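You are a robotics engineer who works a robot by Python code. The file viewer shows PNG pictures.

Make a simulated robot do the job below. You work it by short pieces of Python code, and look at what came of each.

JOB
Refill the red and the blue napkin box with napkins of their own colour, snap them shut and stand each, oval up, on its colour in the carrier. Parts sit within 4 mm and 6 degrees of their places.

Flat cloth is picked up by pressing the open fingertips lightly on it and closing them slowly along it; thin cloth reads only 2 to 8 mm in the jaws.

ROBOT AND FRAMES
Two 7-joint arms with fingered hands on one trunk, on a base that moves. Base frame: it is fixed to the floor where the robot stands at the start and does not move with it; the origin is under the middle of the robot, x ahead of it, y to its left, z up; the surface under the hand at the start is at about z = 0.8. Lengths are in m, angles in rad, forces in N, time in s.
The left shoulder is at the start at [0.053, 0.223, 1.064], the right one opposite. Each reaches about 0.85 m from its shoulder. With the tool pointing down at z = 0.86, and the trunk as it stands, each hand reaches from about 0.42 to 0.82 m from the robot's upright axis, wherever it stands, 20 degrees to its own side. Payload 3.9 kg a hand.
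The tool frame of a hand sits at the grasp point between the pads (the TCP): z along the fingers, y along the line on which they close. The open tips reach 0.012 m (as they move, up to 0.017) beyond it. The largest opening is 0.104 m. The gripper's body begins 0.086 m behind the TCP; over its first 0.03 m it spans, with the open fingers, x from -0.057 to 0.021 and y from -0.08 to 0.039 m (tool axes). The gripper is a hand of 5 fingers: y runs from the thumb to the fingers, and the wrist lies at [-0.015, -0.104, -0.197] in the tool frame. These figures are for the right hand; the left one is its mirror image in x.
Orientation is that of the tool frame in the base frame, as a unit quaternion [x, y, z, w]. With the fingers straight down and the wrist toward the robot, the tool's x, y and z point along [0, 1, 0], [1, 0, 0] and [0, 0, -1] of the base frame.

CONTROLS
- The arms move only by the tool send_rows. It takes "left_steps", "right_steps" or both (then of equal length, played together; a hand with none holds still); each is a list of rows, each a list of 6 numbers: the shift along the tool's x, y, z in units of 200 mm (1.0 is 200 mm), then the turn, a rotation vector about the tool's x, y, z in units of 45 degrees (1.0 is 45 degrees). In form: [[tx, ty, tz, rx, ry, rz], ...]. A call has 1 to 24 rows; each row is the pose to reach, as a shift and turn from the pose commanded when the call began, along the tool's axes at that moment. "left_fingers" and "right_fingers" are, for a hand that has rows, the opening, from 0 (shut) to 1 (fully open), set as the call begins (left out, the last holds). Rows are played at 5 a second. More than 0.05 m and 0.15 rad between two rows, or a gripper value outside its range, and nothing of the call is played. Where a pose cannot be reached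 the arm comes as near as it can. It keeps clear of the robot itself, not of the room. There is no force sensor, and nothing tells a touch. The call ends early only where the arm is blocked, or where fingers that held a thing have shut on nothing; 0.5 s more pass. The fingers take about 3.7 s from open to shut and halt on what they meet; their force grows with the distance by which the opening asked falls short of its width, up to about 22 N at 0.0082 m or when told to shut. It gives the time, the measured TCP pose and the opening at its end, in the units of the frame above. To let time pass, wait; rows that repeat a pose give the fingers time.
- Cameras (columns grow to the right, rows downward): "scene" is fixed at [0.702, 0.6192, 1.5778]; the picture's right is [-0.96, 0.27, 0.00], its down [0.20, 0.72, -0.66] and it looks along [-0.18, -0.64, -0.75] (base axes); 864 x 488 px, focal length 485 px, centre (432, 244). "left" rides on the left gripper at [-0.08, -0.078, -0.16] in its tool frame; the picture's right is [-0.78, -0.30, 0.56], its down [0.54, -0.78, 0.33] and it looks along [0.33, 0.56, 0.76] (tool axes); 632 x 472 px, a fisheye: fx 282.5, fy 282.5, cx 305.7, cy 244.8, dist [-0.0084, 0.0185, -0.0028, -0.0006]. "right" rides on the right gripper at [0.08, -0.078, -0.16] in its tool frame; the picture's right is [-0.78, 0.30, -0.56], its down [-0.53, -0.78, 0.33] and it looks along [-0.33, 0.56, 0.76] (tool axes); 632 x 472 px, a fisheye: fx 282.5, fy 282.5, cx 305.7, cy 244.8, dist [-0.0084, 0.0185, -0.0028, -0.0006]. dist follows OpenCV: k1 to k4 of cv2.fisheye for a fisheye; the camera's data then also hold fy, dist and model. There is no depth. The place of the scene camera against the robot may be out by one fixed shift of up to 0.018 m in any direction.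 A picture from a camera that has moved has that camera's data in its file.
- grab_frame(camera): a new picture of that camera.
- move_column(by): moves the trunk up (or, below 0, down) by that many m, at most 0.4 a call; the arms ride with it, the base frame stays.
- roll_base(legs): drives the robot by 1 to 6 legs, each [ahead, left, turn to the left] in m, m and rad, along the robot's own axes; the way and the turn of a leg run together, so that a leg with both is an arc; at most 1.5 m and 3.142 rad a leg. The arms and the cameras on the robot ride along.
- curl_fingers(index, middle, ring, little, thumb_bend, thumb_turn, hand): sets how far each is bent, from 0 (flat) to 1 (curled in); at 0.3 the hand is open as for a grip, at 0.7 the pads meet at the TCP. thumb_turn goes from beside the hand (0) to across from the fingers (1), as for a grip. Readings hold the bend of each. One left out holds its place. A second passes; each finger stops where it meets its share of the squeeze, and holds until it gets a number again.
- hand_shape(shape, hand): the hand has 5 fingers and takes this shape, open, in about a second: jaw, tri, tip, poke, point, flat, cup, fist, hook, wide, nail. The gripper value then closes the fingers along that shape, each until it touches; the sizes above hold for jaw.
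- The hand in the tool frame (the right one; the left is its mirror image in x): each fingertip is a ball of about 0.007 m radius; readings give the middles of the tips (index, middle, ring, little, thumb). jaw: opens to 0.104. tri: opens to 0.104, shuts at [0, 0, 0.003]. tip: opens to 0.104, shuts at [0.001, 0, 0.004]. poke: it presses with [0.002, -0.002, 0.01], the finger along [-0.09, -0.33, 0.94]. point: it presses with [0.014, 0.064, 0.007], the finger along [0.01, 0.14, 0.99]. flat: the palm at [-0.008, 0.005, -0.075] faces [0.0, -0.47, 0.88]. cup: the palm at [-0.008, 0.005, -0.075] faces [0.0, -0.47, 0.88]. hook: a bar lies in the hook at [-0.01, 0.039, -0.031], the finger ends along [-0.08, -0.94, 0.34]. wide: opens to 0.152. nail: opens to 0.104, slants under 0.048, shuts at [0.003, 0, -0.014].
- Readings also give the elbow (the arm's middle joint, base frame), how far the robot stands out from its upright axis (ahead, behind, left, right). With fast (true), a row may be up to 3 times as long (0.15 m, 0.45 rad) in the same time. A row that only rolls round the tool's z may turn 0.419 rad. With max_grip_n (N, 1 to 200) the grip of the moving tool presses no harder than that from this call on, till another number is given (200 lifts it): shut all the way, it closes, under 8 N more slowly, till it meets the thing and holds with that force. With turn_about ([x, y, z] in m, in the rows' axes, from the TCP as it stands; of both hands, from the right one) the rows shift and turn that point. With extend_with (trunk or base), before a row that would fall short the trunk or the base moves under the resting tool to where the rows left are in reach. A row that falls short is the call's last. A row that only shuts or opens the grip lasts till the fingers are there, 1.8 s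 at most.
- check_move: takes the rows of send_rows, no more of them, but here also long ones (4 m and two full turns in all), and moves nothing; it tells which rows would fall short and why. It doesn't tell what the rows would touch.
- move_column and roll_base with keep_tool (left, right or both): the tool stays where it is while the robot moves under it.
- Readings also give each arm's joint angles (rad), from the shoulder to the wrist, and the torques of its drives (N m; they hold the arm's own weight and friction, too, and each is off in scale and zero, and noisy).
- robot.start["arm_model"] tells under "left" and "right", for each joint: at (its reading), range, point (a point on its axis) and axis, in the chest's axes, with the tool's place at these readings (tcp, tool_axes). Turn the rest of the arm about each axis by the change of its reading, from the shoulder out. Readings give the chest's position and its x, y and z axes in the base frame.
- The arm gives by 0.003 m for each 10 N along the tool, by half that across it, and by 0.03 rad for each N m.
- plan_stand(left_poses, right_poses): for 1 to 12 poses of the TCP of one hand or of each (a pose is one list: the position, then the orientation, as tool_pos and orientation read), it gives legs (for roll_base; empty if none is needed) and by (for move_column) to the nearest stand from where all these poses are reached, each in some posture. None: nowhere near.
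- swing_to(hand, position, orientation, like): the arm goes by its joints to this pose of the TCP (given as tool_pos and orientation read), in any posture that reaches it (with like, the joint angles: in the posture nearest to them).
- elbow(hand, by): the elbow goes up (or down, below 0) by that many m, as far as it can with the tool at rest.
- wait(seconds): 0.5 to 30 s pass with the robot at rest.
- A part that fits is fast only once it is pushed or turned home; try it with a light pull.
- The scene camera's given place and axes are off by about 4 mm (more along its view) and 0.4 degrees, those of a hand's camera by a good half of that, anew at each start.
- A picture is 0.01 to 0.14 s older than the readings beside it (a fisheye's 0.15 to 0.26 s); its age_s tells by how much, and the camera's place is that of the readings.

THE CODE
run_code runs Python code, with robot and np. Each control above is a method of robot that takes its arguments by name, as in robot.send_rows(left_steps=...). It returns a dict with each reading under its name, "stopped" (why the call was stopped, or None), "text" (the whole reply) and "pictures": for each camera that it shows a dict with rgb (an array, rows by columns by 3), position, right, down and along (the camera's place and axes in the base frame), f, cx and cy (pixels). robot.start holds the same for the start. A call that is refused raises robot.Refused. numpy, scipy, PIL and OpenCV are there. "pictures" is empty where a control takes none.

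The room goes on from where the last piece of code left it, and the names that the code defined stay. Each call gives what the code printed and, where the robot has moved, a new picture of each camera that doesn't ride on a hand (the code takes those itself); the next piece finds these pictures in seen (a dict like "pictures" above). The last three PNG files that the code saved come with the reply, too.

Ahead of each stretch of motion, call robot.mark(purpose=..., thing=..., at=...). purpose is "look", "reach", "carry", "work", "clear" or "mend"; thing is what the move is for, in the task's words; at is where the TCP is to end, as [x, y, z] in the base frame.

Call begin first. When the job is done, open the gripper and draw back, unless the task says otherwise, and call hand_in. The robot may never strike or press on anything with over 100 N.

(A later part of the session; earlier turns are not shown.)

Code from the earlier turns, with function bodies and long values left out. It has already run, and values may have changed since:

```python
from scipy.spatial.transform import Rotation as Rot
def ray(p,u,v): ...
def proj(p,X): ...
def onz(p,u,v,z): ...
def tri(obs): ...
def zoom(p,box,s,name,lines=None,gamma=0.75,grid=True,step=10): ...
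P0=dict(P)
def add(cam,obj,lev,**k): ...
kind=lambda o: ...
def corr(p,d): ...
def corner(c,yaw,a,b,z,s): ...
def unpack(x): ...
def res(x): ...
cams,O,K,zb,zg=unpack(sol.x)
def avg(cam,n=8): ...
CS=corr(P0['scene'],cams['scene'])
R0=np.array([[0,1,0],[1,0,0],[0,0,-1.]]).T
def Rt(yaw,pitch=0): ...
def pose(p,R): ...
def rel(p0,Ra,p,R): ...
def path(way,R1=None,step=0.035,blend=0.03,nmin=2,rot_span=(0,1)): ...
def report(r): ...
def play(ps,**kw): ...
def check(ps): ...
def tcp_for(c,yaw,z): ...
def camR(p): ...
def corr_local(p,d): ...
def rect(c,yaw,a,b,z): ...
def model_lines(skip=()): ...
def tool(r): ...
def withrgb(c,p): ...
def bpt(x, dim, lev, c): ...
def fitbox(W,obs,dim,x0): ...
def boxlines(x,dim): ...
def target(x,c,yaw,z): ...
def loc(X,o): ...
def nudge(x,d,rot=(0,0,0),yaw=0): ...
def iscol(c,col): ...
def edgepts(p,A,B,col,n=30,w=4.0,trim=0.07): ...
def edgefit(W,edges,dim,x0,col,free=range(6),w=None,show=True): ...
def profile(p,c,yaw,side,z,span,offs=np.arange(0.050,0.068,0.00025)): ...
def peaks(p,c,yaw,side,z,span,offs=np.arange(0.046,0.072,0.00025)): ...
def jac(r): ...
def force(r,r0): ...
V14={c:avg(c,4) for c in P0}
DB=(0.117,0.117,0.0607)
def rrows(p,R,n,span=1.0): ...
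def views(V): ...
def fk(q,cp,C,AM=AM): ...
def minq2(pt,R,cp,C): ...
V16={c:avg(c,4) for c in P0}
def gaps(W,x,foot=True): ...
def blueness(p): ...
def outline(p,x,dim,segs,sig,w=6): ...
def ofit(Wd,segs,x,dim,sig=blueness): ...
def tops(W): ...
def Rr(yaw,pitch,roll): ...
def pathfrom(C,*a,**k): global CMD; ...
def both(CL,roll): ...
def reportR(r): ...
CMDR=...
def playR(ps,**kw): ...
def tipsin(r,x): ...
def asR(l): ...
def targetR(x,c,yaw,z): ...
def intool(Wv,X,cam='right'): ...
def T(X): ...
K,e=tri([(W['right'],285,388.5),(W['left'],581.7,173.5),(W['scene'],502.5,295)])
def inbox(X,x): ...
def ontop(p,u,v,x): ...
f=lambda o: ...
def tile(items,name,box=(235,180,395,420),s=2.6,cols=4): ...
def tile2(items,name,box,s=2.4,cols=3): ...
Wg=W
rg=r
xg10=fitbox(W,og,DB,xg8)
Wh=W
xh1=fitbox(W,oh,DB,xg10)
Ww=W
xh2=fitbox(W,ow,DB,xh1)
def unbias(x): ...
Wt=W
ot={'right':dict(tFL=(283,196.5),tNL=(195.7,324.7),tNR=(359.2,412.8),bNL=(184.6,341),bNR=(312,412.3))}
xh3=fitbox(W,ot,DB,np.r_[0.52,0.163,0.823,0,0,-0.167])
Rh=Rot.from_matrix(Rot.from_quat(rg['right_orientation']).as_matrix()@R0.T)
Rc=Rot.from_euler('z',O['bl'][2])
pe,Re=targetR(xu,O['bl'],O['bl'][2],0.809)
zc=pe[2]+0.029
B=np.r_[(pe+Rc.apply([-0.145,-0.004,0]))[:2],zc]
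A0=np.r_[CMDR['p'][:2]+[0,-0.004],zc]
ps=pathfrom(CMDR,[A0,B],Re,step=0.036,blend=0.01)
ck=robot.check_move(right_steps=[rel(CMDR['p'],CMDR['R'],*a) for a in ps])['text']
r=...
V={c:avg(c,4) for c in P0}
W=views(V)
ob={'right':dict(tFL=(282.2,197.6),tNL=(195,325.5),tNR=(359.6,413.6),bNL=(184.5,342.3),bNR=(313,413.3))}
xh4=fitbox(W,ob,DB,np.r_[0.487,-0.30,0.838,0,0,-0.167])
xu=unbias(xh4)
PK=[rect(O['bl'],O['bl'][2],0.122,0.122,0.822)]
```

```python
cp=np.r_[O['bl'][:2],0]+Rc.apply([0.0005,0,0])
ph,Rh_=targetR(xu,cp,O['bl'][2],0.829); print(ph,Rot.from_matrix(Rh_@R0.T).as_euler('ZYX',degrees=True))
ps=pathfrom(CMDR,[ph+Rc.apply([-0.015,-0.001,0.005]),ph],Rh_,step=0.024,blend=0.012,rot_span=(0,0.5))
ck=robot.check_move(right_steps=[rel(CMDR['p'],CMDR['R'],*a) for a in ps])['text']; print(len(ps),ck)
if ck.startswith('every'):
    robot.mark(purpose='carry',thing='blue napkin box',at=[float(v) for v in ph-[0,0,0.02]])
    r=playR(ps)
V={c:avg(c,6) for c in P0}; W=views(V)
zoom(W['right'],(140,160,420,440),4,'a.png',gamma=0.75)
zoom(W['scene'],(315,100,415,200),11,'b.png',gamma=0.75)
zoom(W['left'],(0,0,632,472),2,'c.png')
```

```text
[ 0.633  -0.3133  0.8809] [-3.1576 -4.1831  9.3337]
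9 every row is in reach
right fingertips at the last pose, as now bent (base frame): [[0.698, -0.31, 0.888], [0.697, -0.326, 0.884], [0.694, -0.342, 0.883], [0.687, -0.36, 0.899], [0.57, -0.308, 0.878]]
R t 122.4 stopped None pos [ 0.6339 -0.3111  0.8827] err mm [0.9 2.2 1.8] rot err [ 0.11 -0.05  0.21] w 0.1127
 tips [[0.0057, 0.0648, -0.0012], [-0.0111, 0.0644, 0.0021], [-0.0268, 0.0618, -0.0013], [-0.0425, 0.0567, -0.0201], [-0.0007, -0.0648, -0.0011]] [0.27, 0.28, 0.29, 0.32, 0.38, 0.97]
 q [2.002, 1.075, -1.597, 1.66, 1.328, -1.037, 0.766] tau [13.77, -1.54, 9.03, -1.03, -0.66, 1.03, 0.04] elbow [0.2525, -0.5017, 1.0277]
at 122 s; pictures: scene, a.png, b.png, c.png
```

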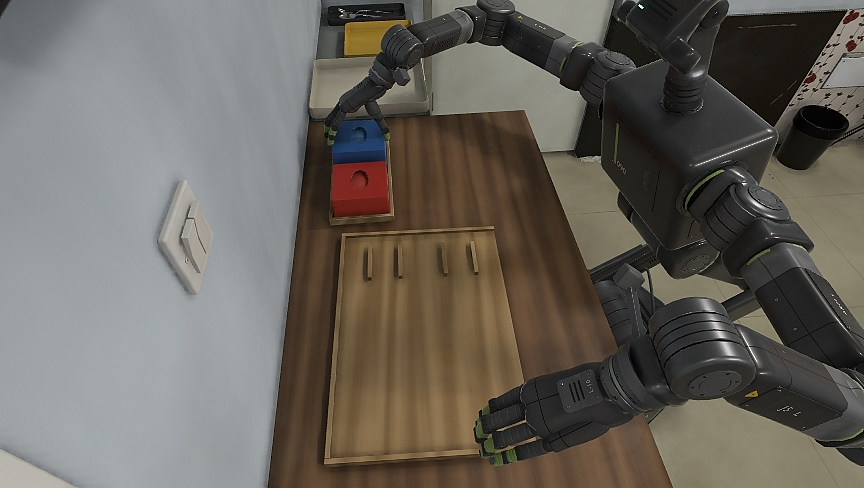

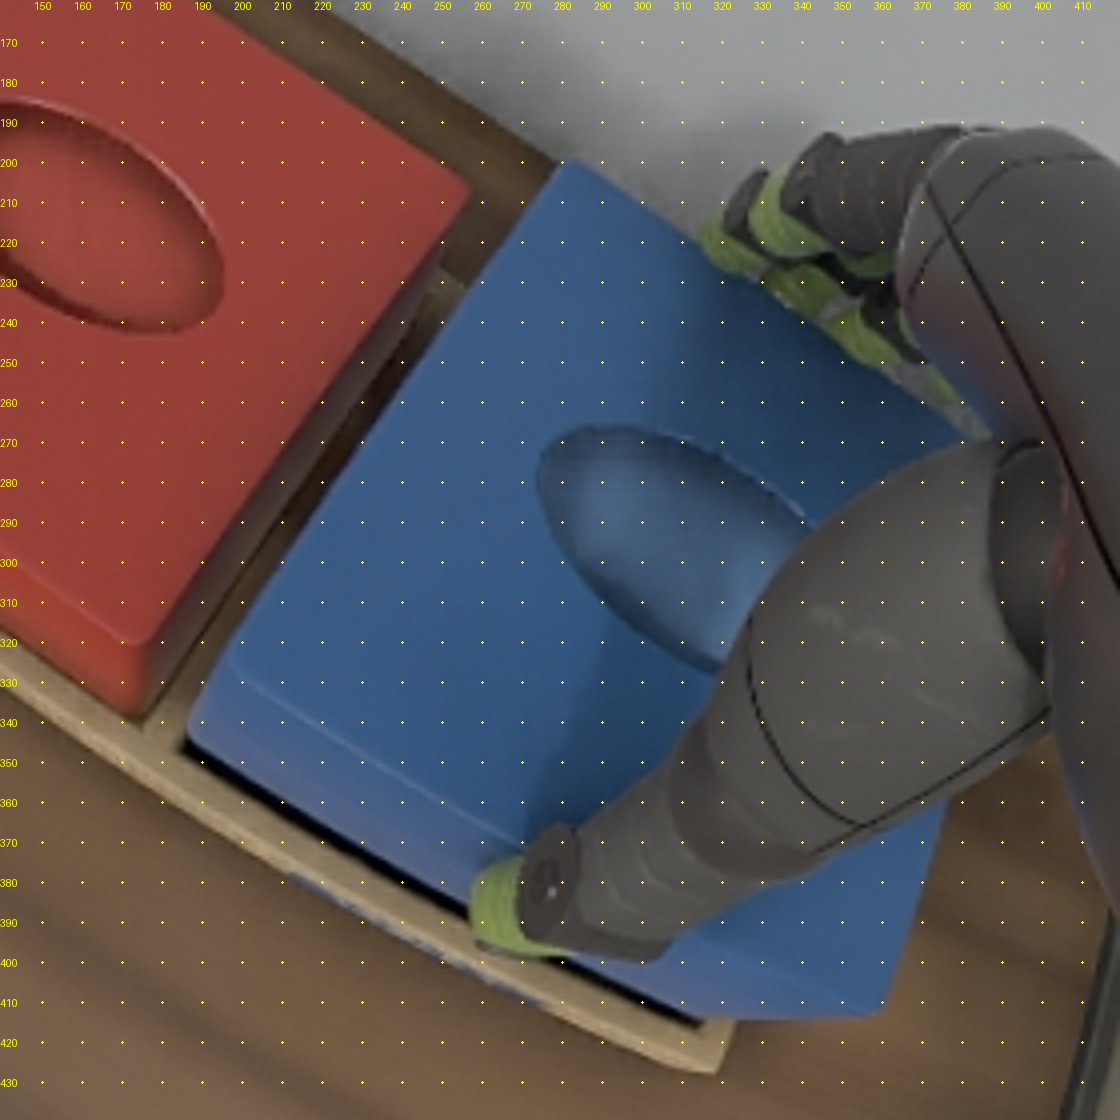

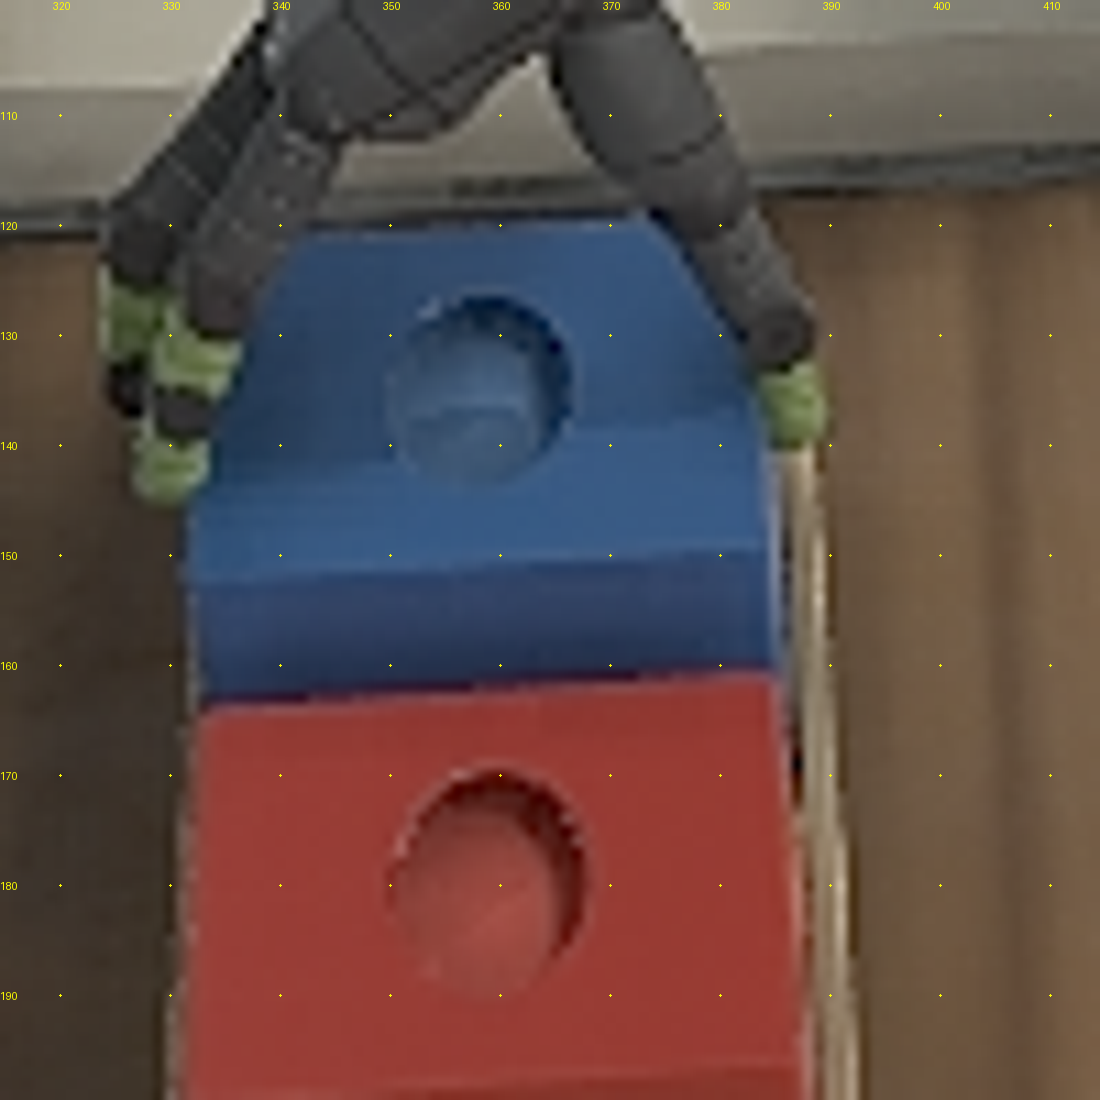

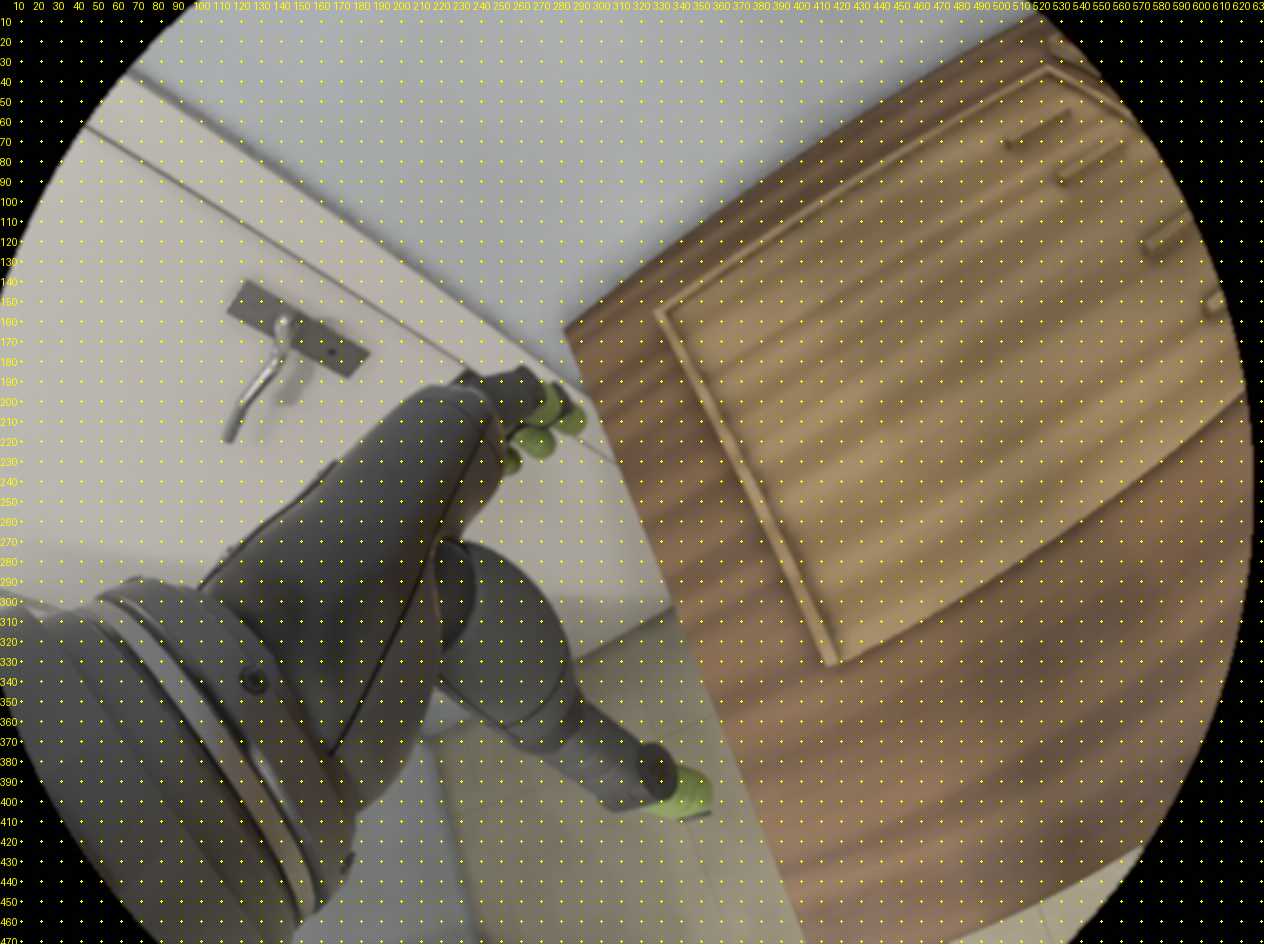

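```python
Wv=W
ov={'right':dict(tFL=(281.8,197.8),tNL=(195,325.5),tNR=(359.7,413.7),bNL=(184.8,343),bNR=(313.3,413.6))}
xh5=fitbox(W,ov,DB,np.r_[O['bl'][:2],0.83,0,0,-0.167]); print(tipsin(r,xh5).tolist())
xu=unbias(xh5); print(Rot.from_rotvec(xu[3:]).as_euler('ZYX',degrees=True),'unbiased',loc(xu[:3],'bl'),'raw',loc(xh5[:3],'bl'))
for zb in [0.829,0.831,0.833]:
    print(zb,'box bNL',loc(onz(W['right'],184.8,343,zb),'bl'),'bNR',loc(onz(W['right'],313.3,413.6,zb),'bl'), 'tops',[loc(onz(W['right'],*ov['right'][k],zb+0.0607),'bl')[:2].tolist() for k in ['tFL','tNL','tNR']])
print('pocket NL',loc(onz(W['right'],183.3,346.5,0.822),'bl'),'NR',loc(onz(W['right'],314.5,416.8,0.822),'bl'),'outer NR',loc(onz(W['right'],319,428.5,0.822),'bl'),'red pocket NR',loc(onz(W['right'],175,342,0.822),'bl'))
print('red tops',loc(onz(W['right'],257.7,207,0.870),'bl'),loc(onz(W['right'],174.5,321.5,0.870),'bl'),'red at wall',loc(onz(W['right'],173.8,339,0.822),'bl'))
zoom(W['right'],(165,320,215,365),20,'a.png',gamma=0.6)
zoom(W['right'],(290,390,340,435),20,'b.png',gamma=0.6)
zoom(W['scene'],(320,110,400,190),13,'c.png',lines=boxlines(xu,DB)+PK,gamma=0.75)
```

```text
bottom centre [ 0.6325 -0.3174  0.8292] yaw,pitch,roll [-9.5   1.25  1.75] rms 0.23
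[-0.2  0.2  0.1 -0.1  0.2  0.4 -0.1 -0.1 -0.  -0.4]
[[62.5, 21.0, 0.4], [64.5, 5.0, -5.1], [63.7, -11.3, -4.0], [59.2, -30.0, 12.0], [-64.9, -0.3, -12.4]]
[-9.5022 -0.0987  0.0761] unbiased [  0.8   2.5 829.2] raw [ -0.6   4.2 829.2]
0.829 box bNL [-58.6  62.6 829. ] bNR [-59.4 -54.4 829. ] tops [[60.1, 60.9], [-57.1, 60.9], [-57.6, -55.7]]
0.831 box bNL [-59.   62.6 831. ] bNR [-59.8 -53.3 831. ] tops [[58.1, 60.9], [-57.6, 60.8], [-58.1, -54.3]]
0.833 box bNL [-59.3  62.5 833. ] bNR [-60.1 -52.3 833. ] tops [[56.1, 60.8], [-58.1, 60.7], [-58.5, -52.8]]
pocket NL [-60.5  62.5 822. ] NR [-60.5 -60.1 822. ] outer NR [-68.7 -68.3 822. ] red pocket NR [-61.2  69.7 822. ]
red tops [ 55.4  73.4 870. ] [-57.7  73.6 870. ] red at wall [-59.7  71.7 822. ]
at 122 s; pictures: a.png, b.png, c.png
```

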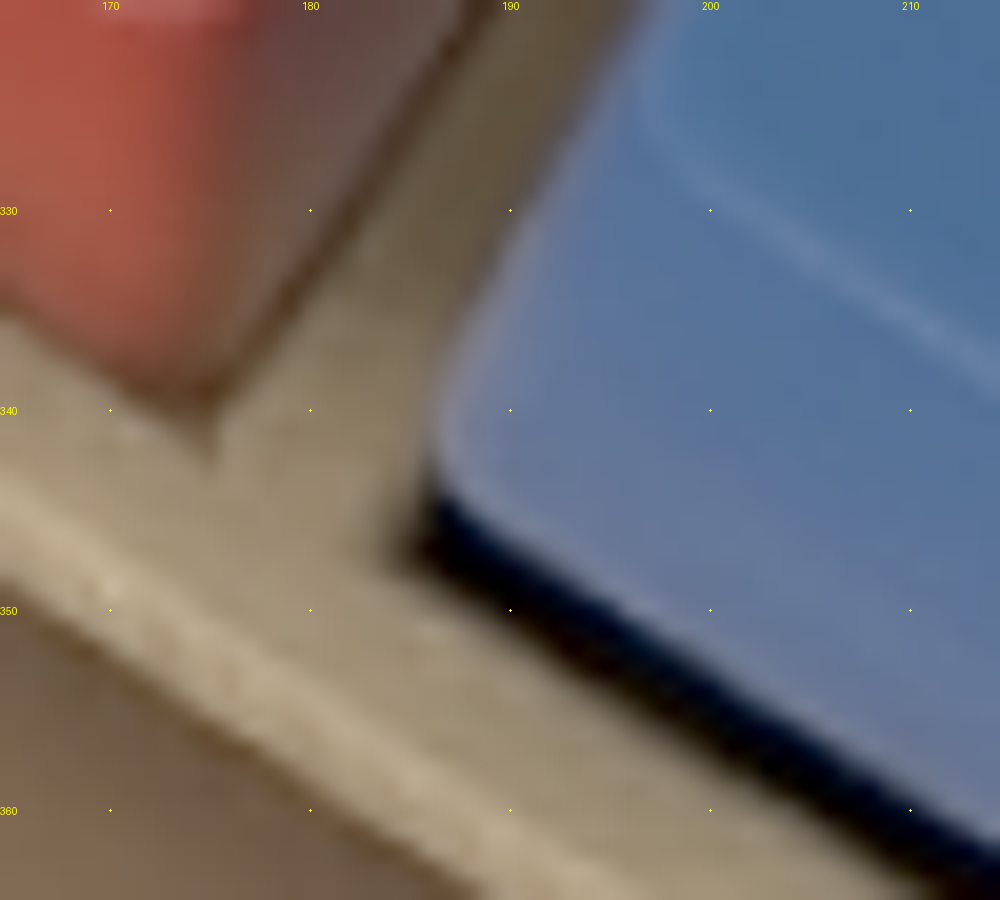

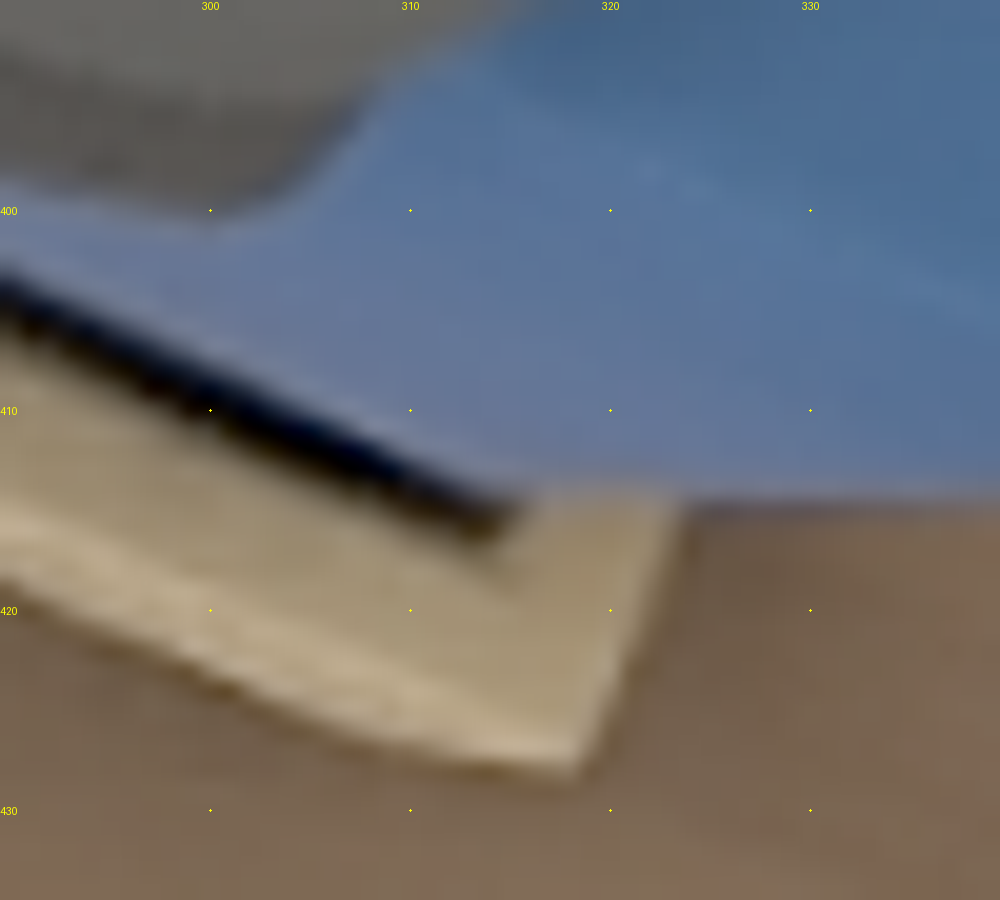

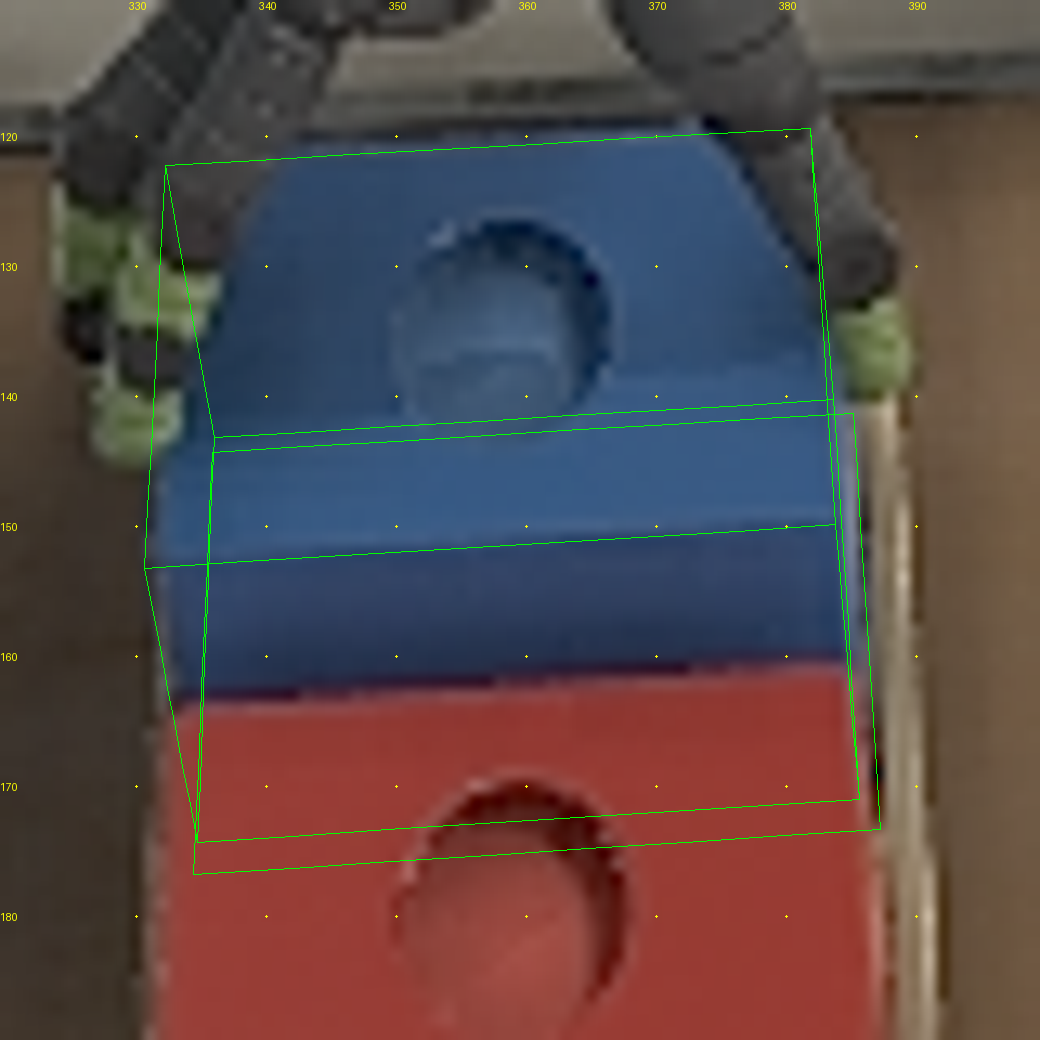

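```python
c=O['bl']; yk=O['bl'][2]
for span in [(0.035,0.052),(0.010,0.030),(-0.050,-0.034)]:
    print(span,'box',peaks(W['right'],c,yk,'N',0.8295,span,np.arange(0.054,0.066,0.00025)),'wall',peaks(W['right'],c,yk,'N',0.822,span,np.arange(0.054,0.074,0.00025)))
print('top left edge',[peaks(W['right'],c,yk,'L',0.890,s,np.arange(0.054,0.068,0.00025)) for s in [(-0.05,-0.02),(0.0,0.05)]])
print('red right edge',[peaks(W['right'],c,yk,'L',0.870,s,np.arange(0.068,0.080,0.00025)) for s in [(-0.05,-0.02),(0.0,0.05)]])
print('scene: blue top far',peaks(W['scene'],c,yk,'F',0.890,(0.04,0.055),np.arange(0.05,0.068,0.00025)),'near',peaks(W['scene'],c,yk,'N',0.890,(0.03,0.055),np.arange(0.05,0.068,0.00025)),'right',peaks(W['scene'],c,yk,'R',0.890,(-0.03,0.03),np.arange(0.05,0.068,0.00025)),'left',peaks(W['scene'],c,yk,'L',0.890,(-0.04,0.04),np.arange(0.05,0.068,0.00025)))
```

```text
(0.035, 0.052) box [(58.8, 21.7), (62.3, 18.4)] wall [(57.5, 21.1), (61.3, 17.8), (66.8, 8.4), (70.0, 20.3)]
(0.01, 0.03) box [(59.0, 21.5), (62.3, 18.0)] wall [(57.8, 21.0), (61.3, 17.8), (66.8, 8.4), (69.2, 13.8)]
(-0.05, -0.034) box [(59.5, 20.8), (62.5, 17.1)] wall [(58.2, 19.5), (61.5, 16.2), (67.2, 7.5), (70.5, 21.3)]
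top left edge [[(61.5, 16.8), (65.8, 7.0)], [(61.3, 12.2)]]
red right edge [[(73.0, 10.6)], [(73.0, 9.4)]]
scene: blue top far [(57.8, 5.6)] near [(59.3, 4.4), (62.3, 7.3), (64.8, 5.8), (66.8, 4.1)] right [(59.3, 3.3), (64.5, 2.4)] left [(59.3, 2.2)]
at 122 s; pictures: none, as the robot has not moved
```

```python
p=CMDR['p']+Rc.apply([0.0006,-0.0022,-0.005]); R=Rot.from_euler('z',0.25,degrees=True).as_matrix()@CMDR['R']
robot.mark(purpose='carry',thing='blue napkin box',at=[float(v) for v in p-[0,0,0.016]])
r=playR(pathfrom(CMDR,[p],R,nmin=2))
V={c:avg(c,6) for c in P0}; W=views(V)
zb=0.8295+r['right_tool_pos'][2]-0.8827; print(zb)
c=O['bl']
for span in [(0.035,0.052),(0.010,0.030),(-0.050,-0.034)]:
    print(span,'box',peaks(W['right'],c,yk,'N',zb,span,np.arange(0.054,0.066,0.00025)),'wall',peaks(W['right'],c,yk,'N',0.822,span,np.arange(0.054,0.074,0.00025)))
print('top left edge',[peaks(W['right'],c,yk,'L',zb+0.0605,s,np.arange(0.054,0.068,0.00025)) for s in [(-0.05,-0.02),(0.0,0.05)]])
print('red right edge',[peaks(W['right'],c,yk,'L',0.870,s,np.arange(0.068,0.080,0.00025)) for s in [(-0.05,-0.02),(0.0,0.05)]])
zoom(W['right'],(165,320,215,365),20,'a.png',gamma=0.6)
zoom(W['right'],(290,390,340,435),20,'b.png',gamma=0.6)
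zoom(W['right'],(140,160,420,440),4,'c.png',gamma=0.75)
```

```text
R t 123.5 stopped None pos [ 0.6337 -0.3125  0.8773] err mm [0.5 3.  1.4] rot err [ 0.11 -0.05 -0.04] w 0.1127
 tips [[0.0057, 0.0648, -0.0012], [-0.0111, 0.0644, 0.0021], [-0.0268, 0.0618, -0.0013], [-0.0425, 0.0567, -0.0201], [-0.0007, -0.0648, -0.0011]] [0.27, 0.28, 0.29, 0.32, 0.38, 0.97]
 q [1.991, 1.08, -1.599, 1.658, 1.323, -1.026, 0.763] tau [13.53, -1.61, 9.07, -1.32, -0.58, 0.93, -0.02] elbow [0.2512, -0.5034, 1.0242]
0.8240999999999998
(0.035, 0.052) box [(58.5, 20.4), (61.5, 17.8)] wall [(58.2, 20.1), (61.3, 17.8), (66.8, 8.2), (68.5, 5.2), (70.2, 19.3)]
(0.01, 0.03) box [(58.8, 20.5), (61.8, 17.4)] wall [(58.5, 20.1), (61.5, 17.2), (67.0, 8.5), (69.5, 13.4)]
(-0.05, -0.034) box [(59.3, 19.3), (62.0, 16.5)] wall [(59.0, 19.1), (61.5, 16.4), (67.2, 7.5), (70.8, 20.3)]
top left edge [[(56.5, 16.7), (58.0, 4.9)], [(56.2, 11.9)]]
red right edge [[(71.0, 11.4)], [(71.0, 10.9)]]
at 123 s; pictures: scene, a.png, b.png, c.png
```

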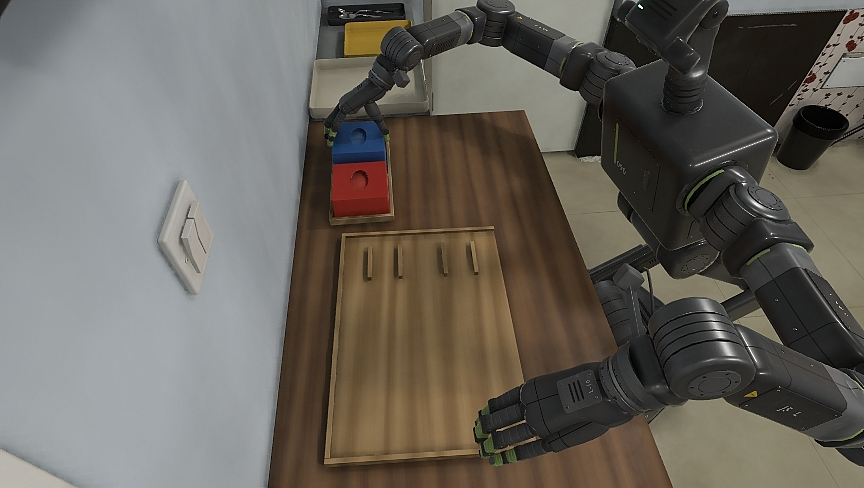

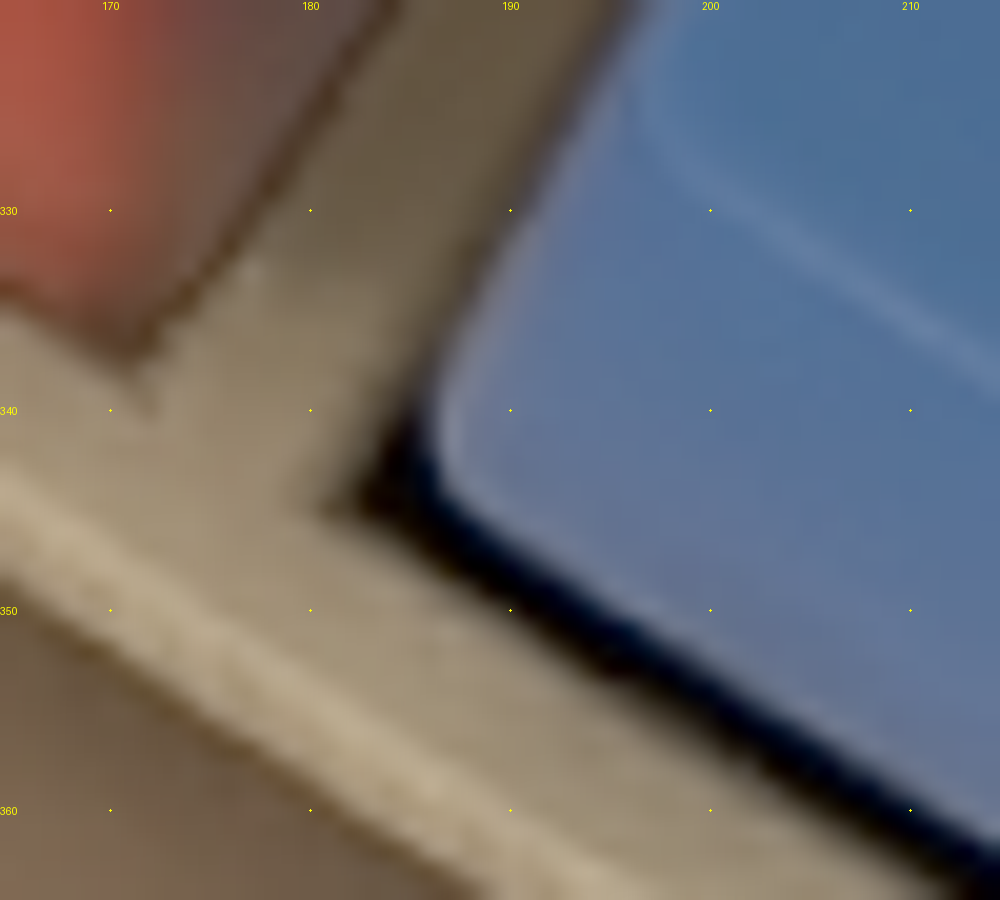

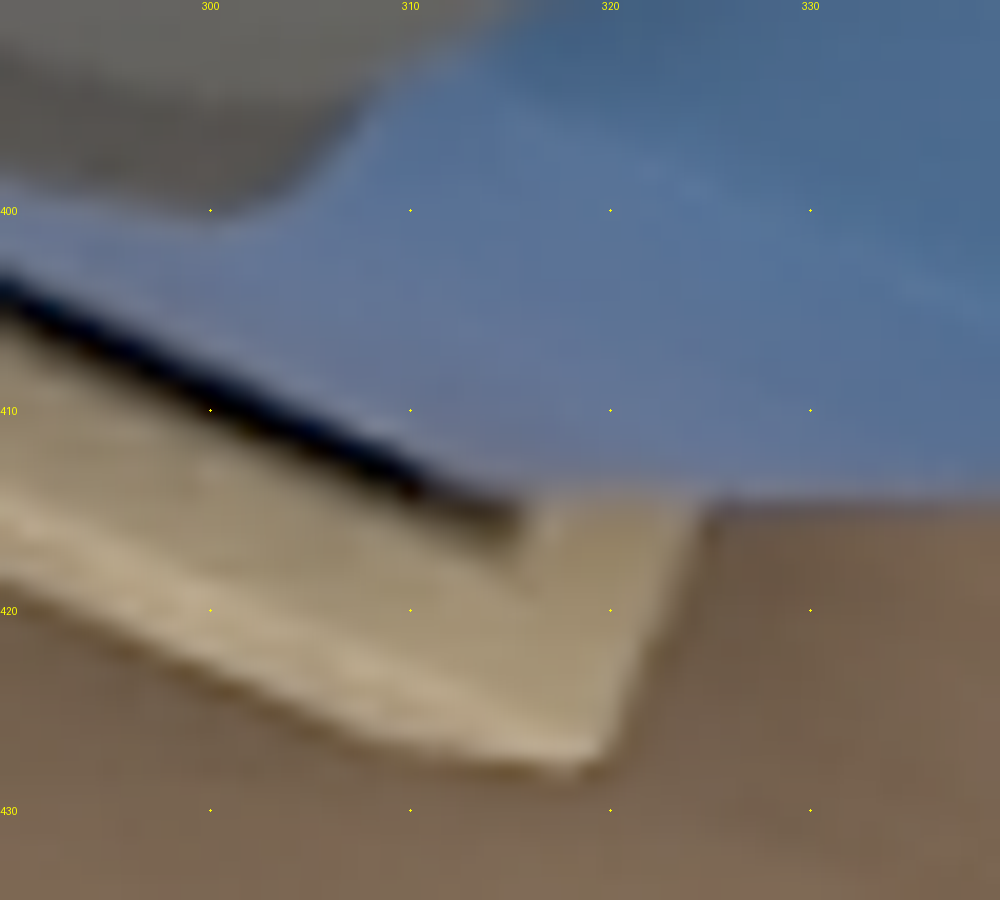

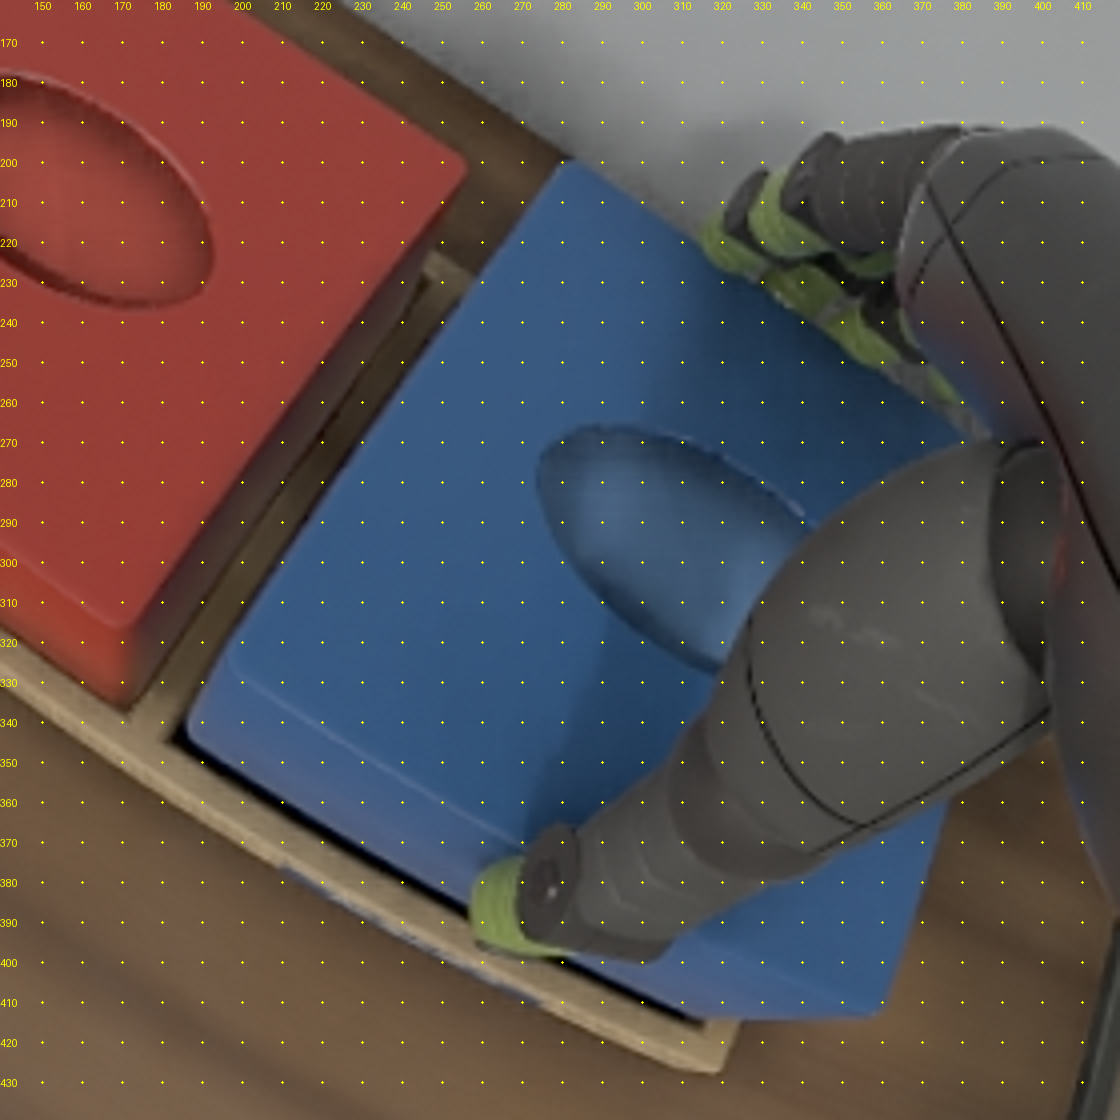

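```python
Wl=W
p=CMDR['p']+[0,0,-0.0165]
robot.mark(purpose='carry',thing='blue napkin box',at=[float(v) for v in p])
r=playR(pathfrom(CMDR,[p],nmin=5))
V={c:avg(c,6) for c in P0}; W=views(V)
xt=np.r_[O['bl'][:2],0.809,0,0,O['bl'][2]]
zoom(W['right'],(140,160,420,440),4,'a.png',gamma=0.75)
zoom(W['scene'],(315,105,415,230),9,'b.png',lines=boxlines(xt,DB),gamma=0.75)
```

```text
R t 124.9 stopped None pos [ 0.6338 -0.3138  0.8606] err mm [0.6 1.7 1.2] rot err [ 0.11 -0.05 -0.04] w 0.1127
 tips [[0.0057, 0.0648, -0.0012], [-0.0103, 0.064, 0.001], [-0.0268, 0.0618, -0.0013], [-0.0425, 0.0567, -0.0201], [-0.0007, -0.0648, -0.0011]] [0.27, 0.28, 0.29, 0.32, 0.38, 0.97]
 q [1.96, 1.087, -1.604, 1.669, 1.297, -0.995, 0.777] tau [13.41, -2.06, 8.94, -0.77, -0.68, 0.91, 0.05] elbow [0.2463, -0.505, 1.018]
at 125 s; pictures: scene, a.png, b.png
```

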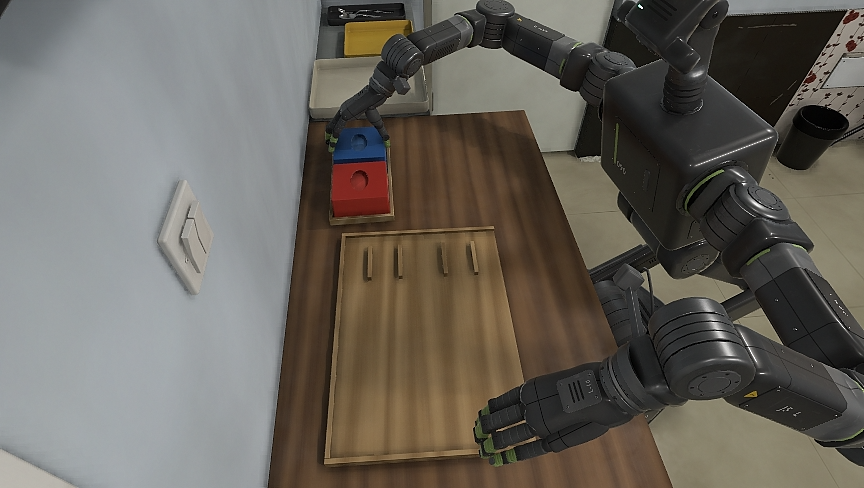

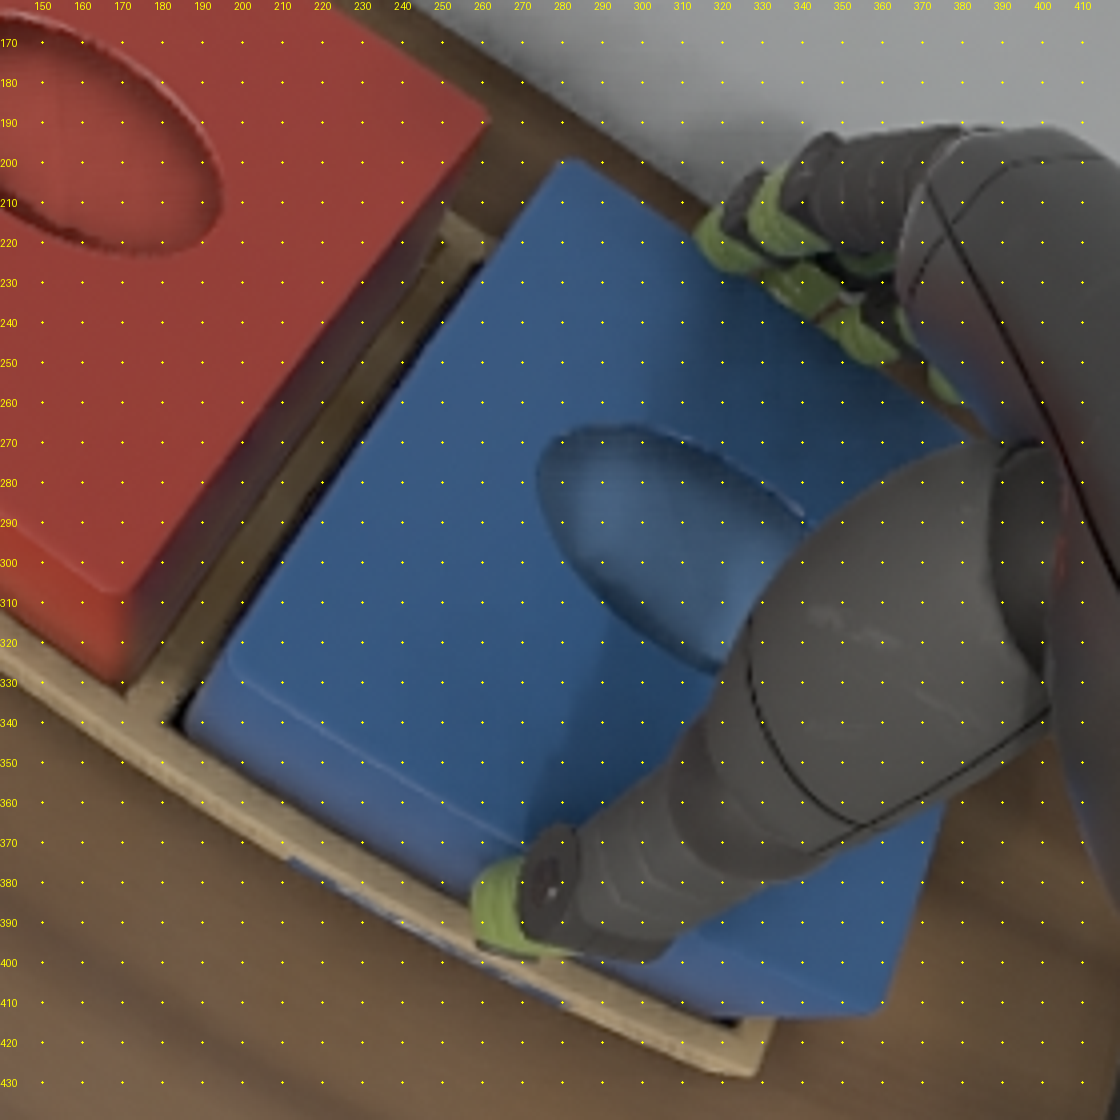

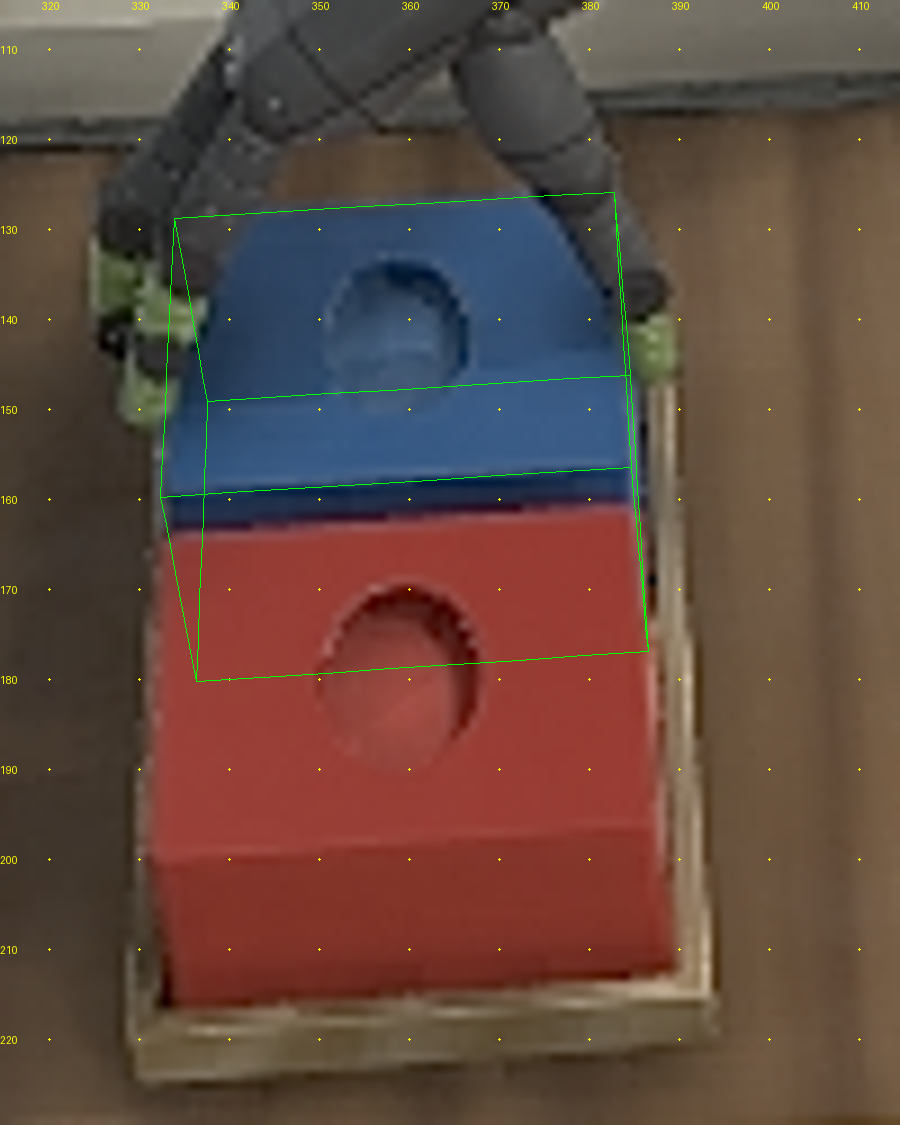

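```python
print('table far edge',onz(W['scene'],306,150,0.80))
p=CMDR['p']+[0,0,-0.001]
pend=np.array([0.50,-0.335,0.985]); Rend=Rr(np.radians(-3),0,0)
robot.mark(purpose='clear',thing='blue napkin box',at=[float(v) for v in pend])
r=playR([(p,CMDR['R'])]*2,right_fingers=0.87)
ps=pathfrom(CMDR,[p+[0,0,0.06],pend],Rend,step=0.032,blend=0.028,rot_span=(0.25,1))
ck=robot.check_move(right_steps=[rel(CMDR['p'],CMDR['R'],*a) for a in ps])['text']; print(ck)
if r['right_width']>0.126 and ck.startswith('every'):
    r=playR(ps)
V={c:avg(c,6) for c in P0}; W=views(V)
zoom(W['right'],(120,100,420,400),4,'a.png',gamma=0.75)
zoom(W['scene'],(315,105,415,230),9,'b.png',gamma=0.75)
```

```text
table far edge [ 0.757  -0.4185  0.8   ]
R t 126.0 stopped None pos [ 0.6328 -0.313   0.8597] err mm [-0.4  2.5  1.3] rot err [ 0.03 -0.13 -0.05] w 0.1317
 tips [[0.0066, 0.0731, -0.0071], [-0.011, 0.0721, -0.0034], [-0.0267, 0.0723, -0.0077], [-0.0431, 0.0676, -0.027], [0.0009, -0.0747, -0.0061]] [0.22, 0.23, 0.22, 0.15, 0.0, 1.0]
 q [1.957, 1.087, -1.606, 1.67, 1.293, -0.991, 0.778] tau [12.62, -1.57, 8.46, -1.01, -0.45, 0.67, -0.06] elbow [0.2463, -0.505, 1.018]
every row is in reach
right fingertips at the last pose, as now bent (base frame): [[0.574, -0.331, 0.993], [0.572, -0.348, 0.99], [0.571, -0.364, 0.994], [0.566, -0.38, 1.013], [0.426, -0.33, 0.991]]
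R t 128.4 stopped None pos [ 0.4991 -0.3355  0.9866] err mm [-0.9 -0.5  1.6] rot err [ 0.16 -0.   -0.16] w 0.1312
 tips [[0.0062, 0.0733, -0.0063], [-0.0116, 0.0727, -0.0042], [-0.0275, 0.0736, -0.0094], [-0.0431, 0.0703, -0.0288], [0.0, -0.073, -0.0061]] [0.22, 0.22, 0.2, 0.12, 0.0, 1.0]
 q [2.295, 1.246, -1.482, 1.957, 1.47, -1.541, 0.756] tau [8.29, -4.71, 6.26, -2.63, -0.55, 0.54, -0.08] elbow [0.189, -0.5296, 1.0517]
at 128 s; pictures: scene, a.png, b.png
```

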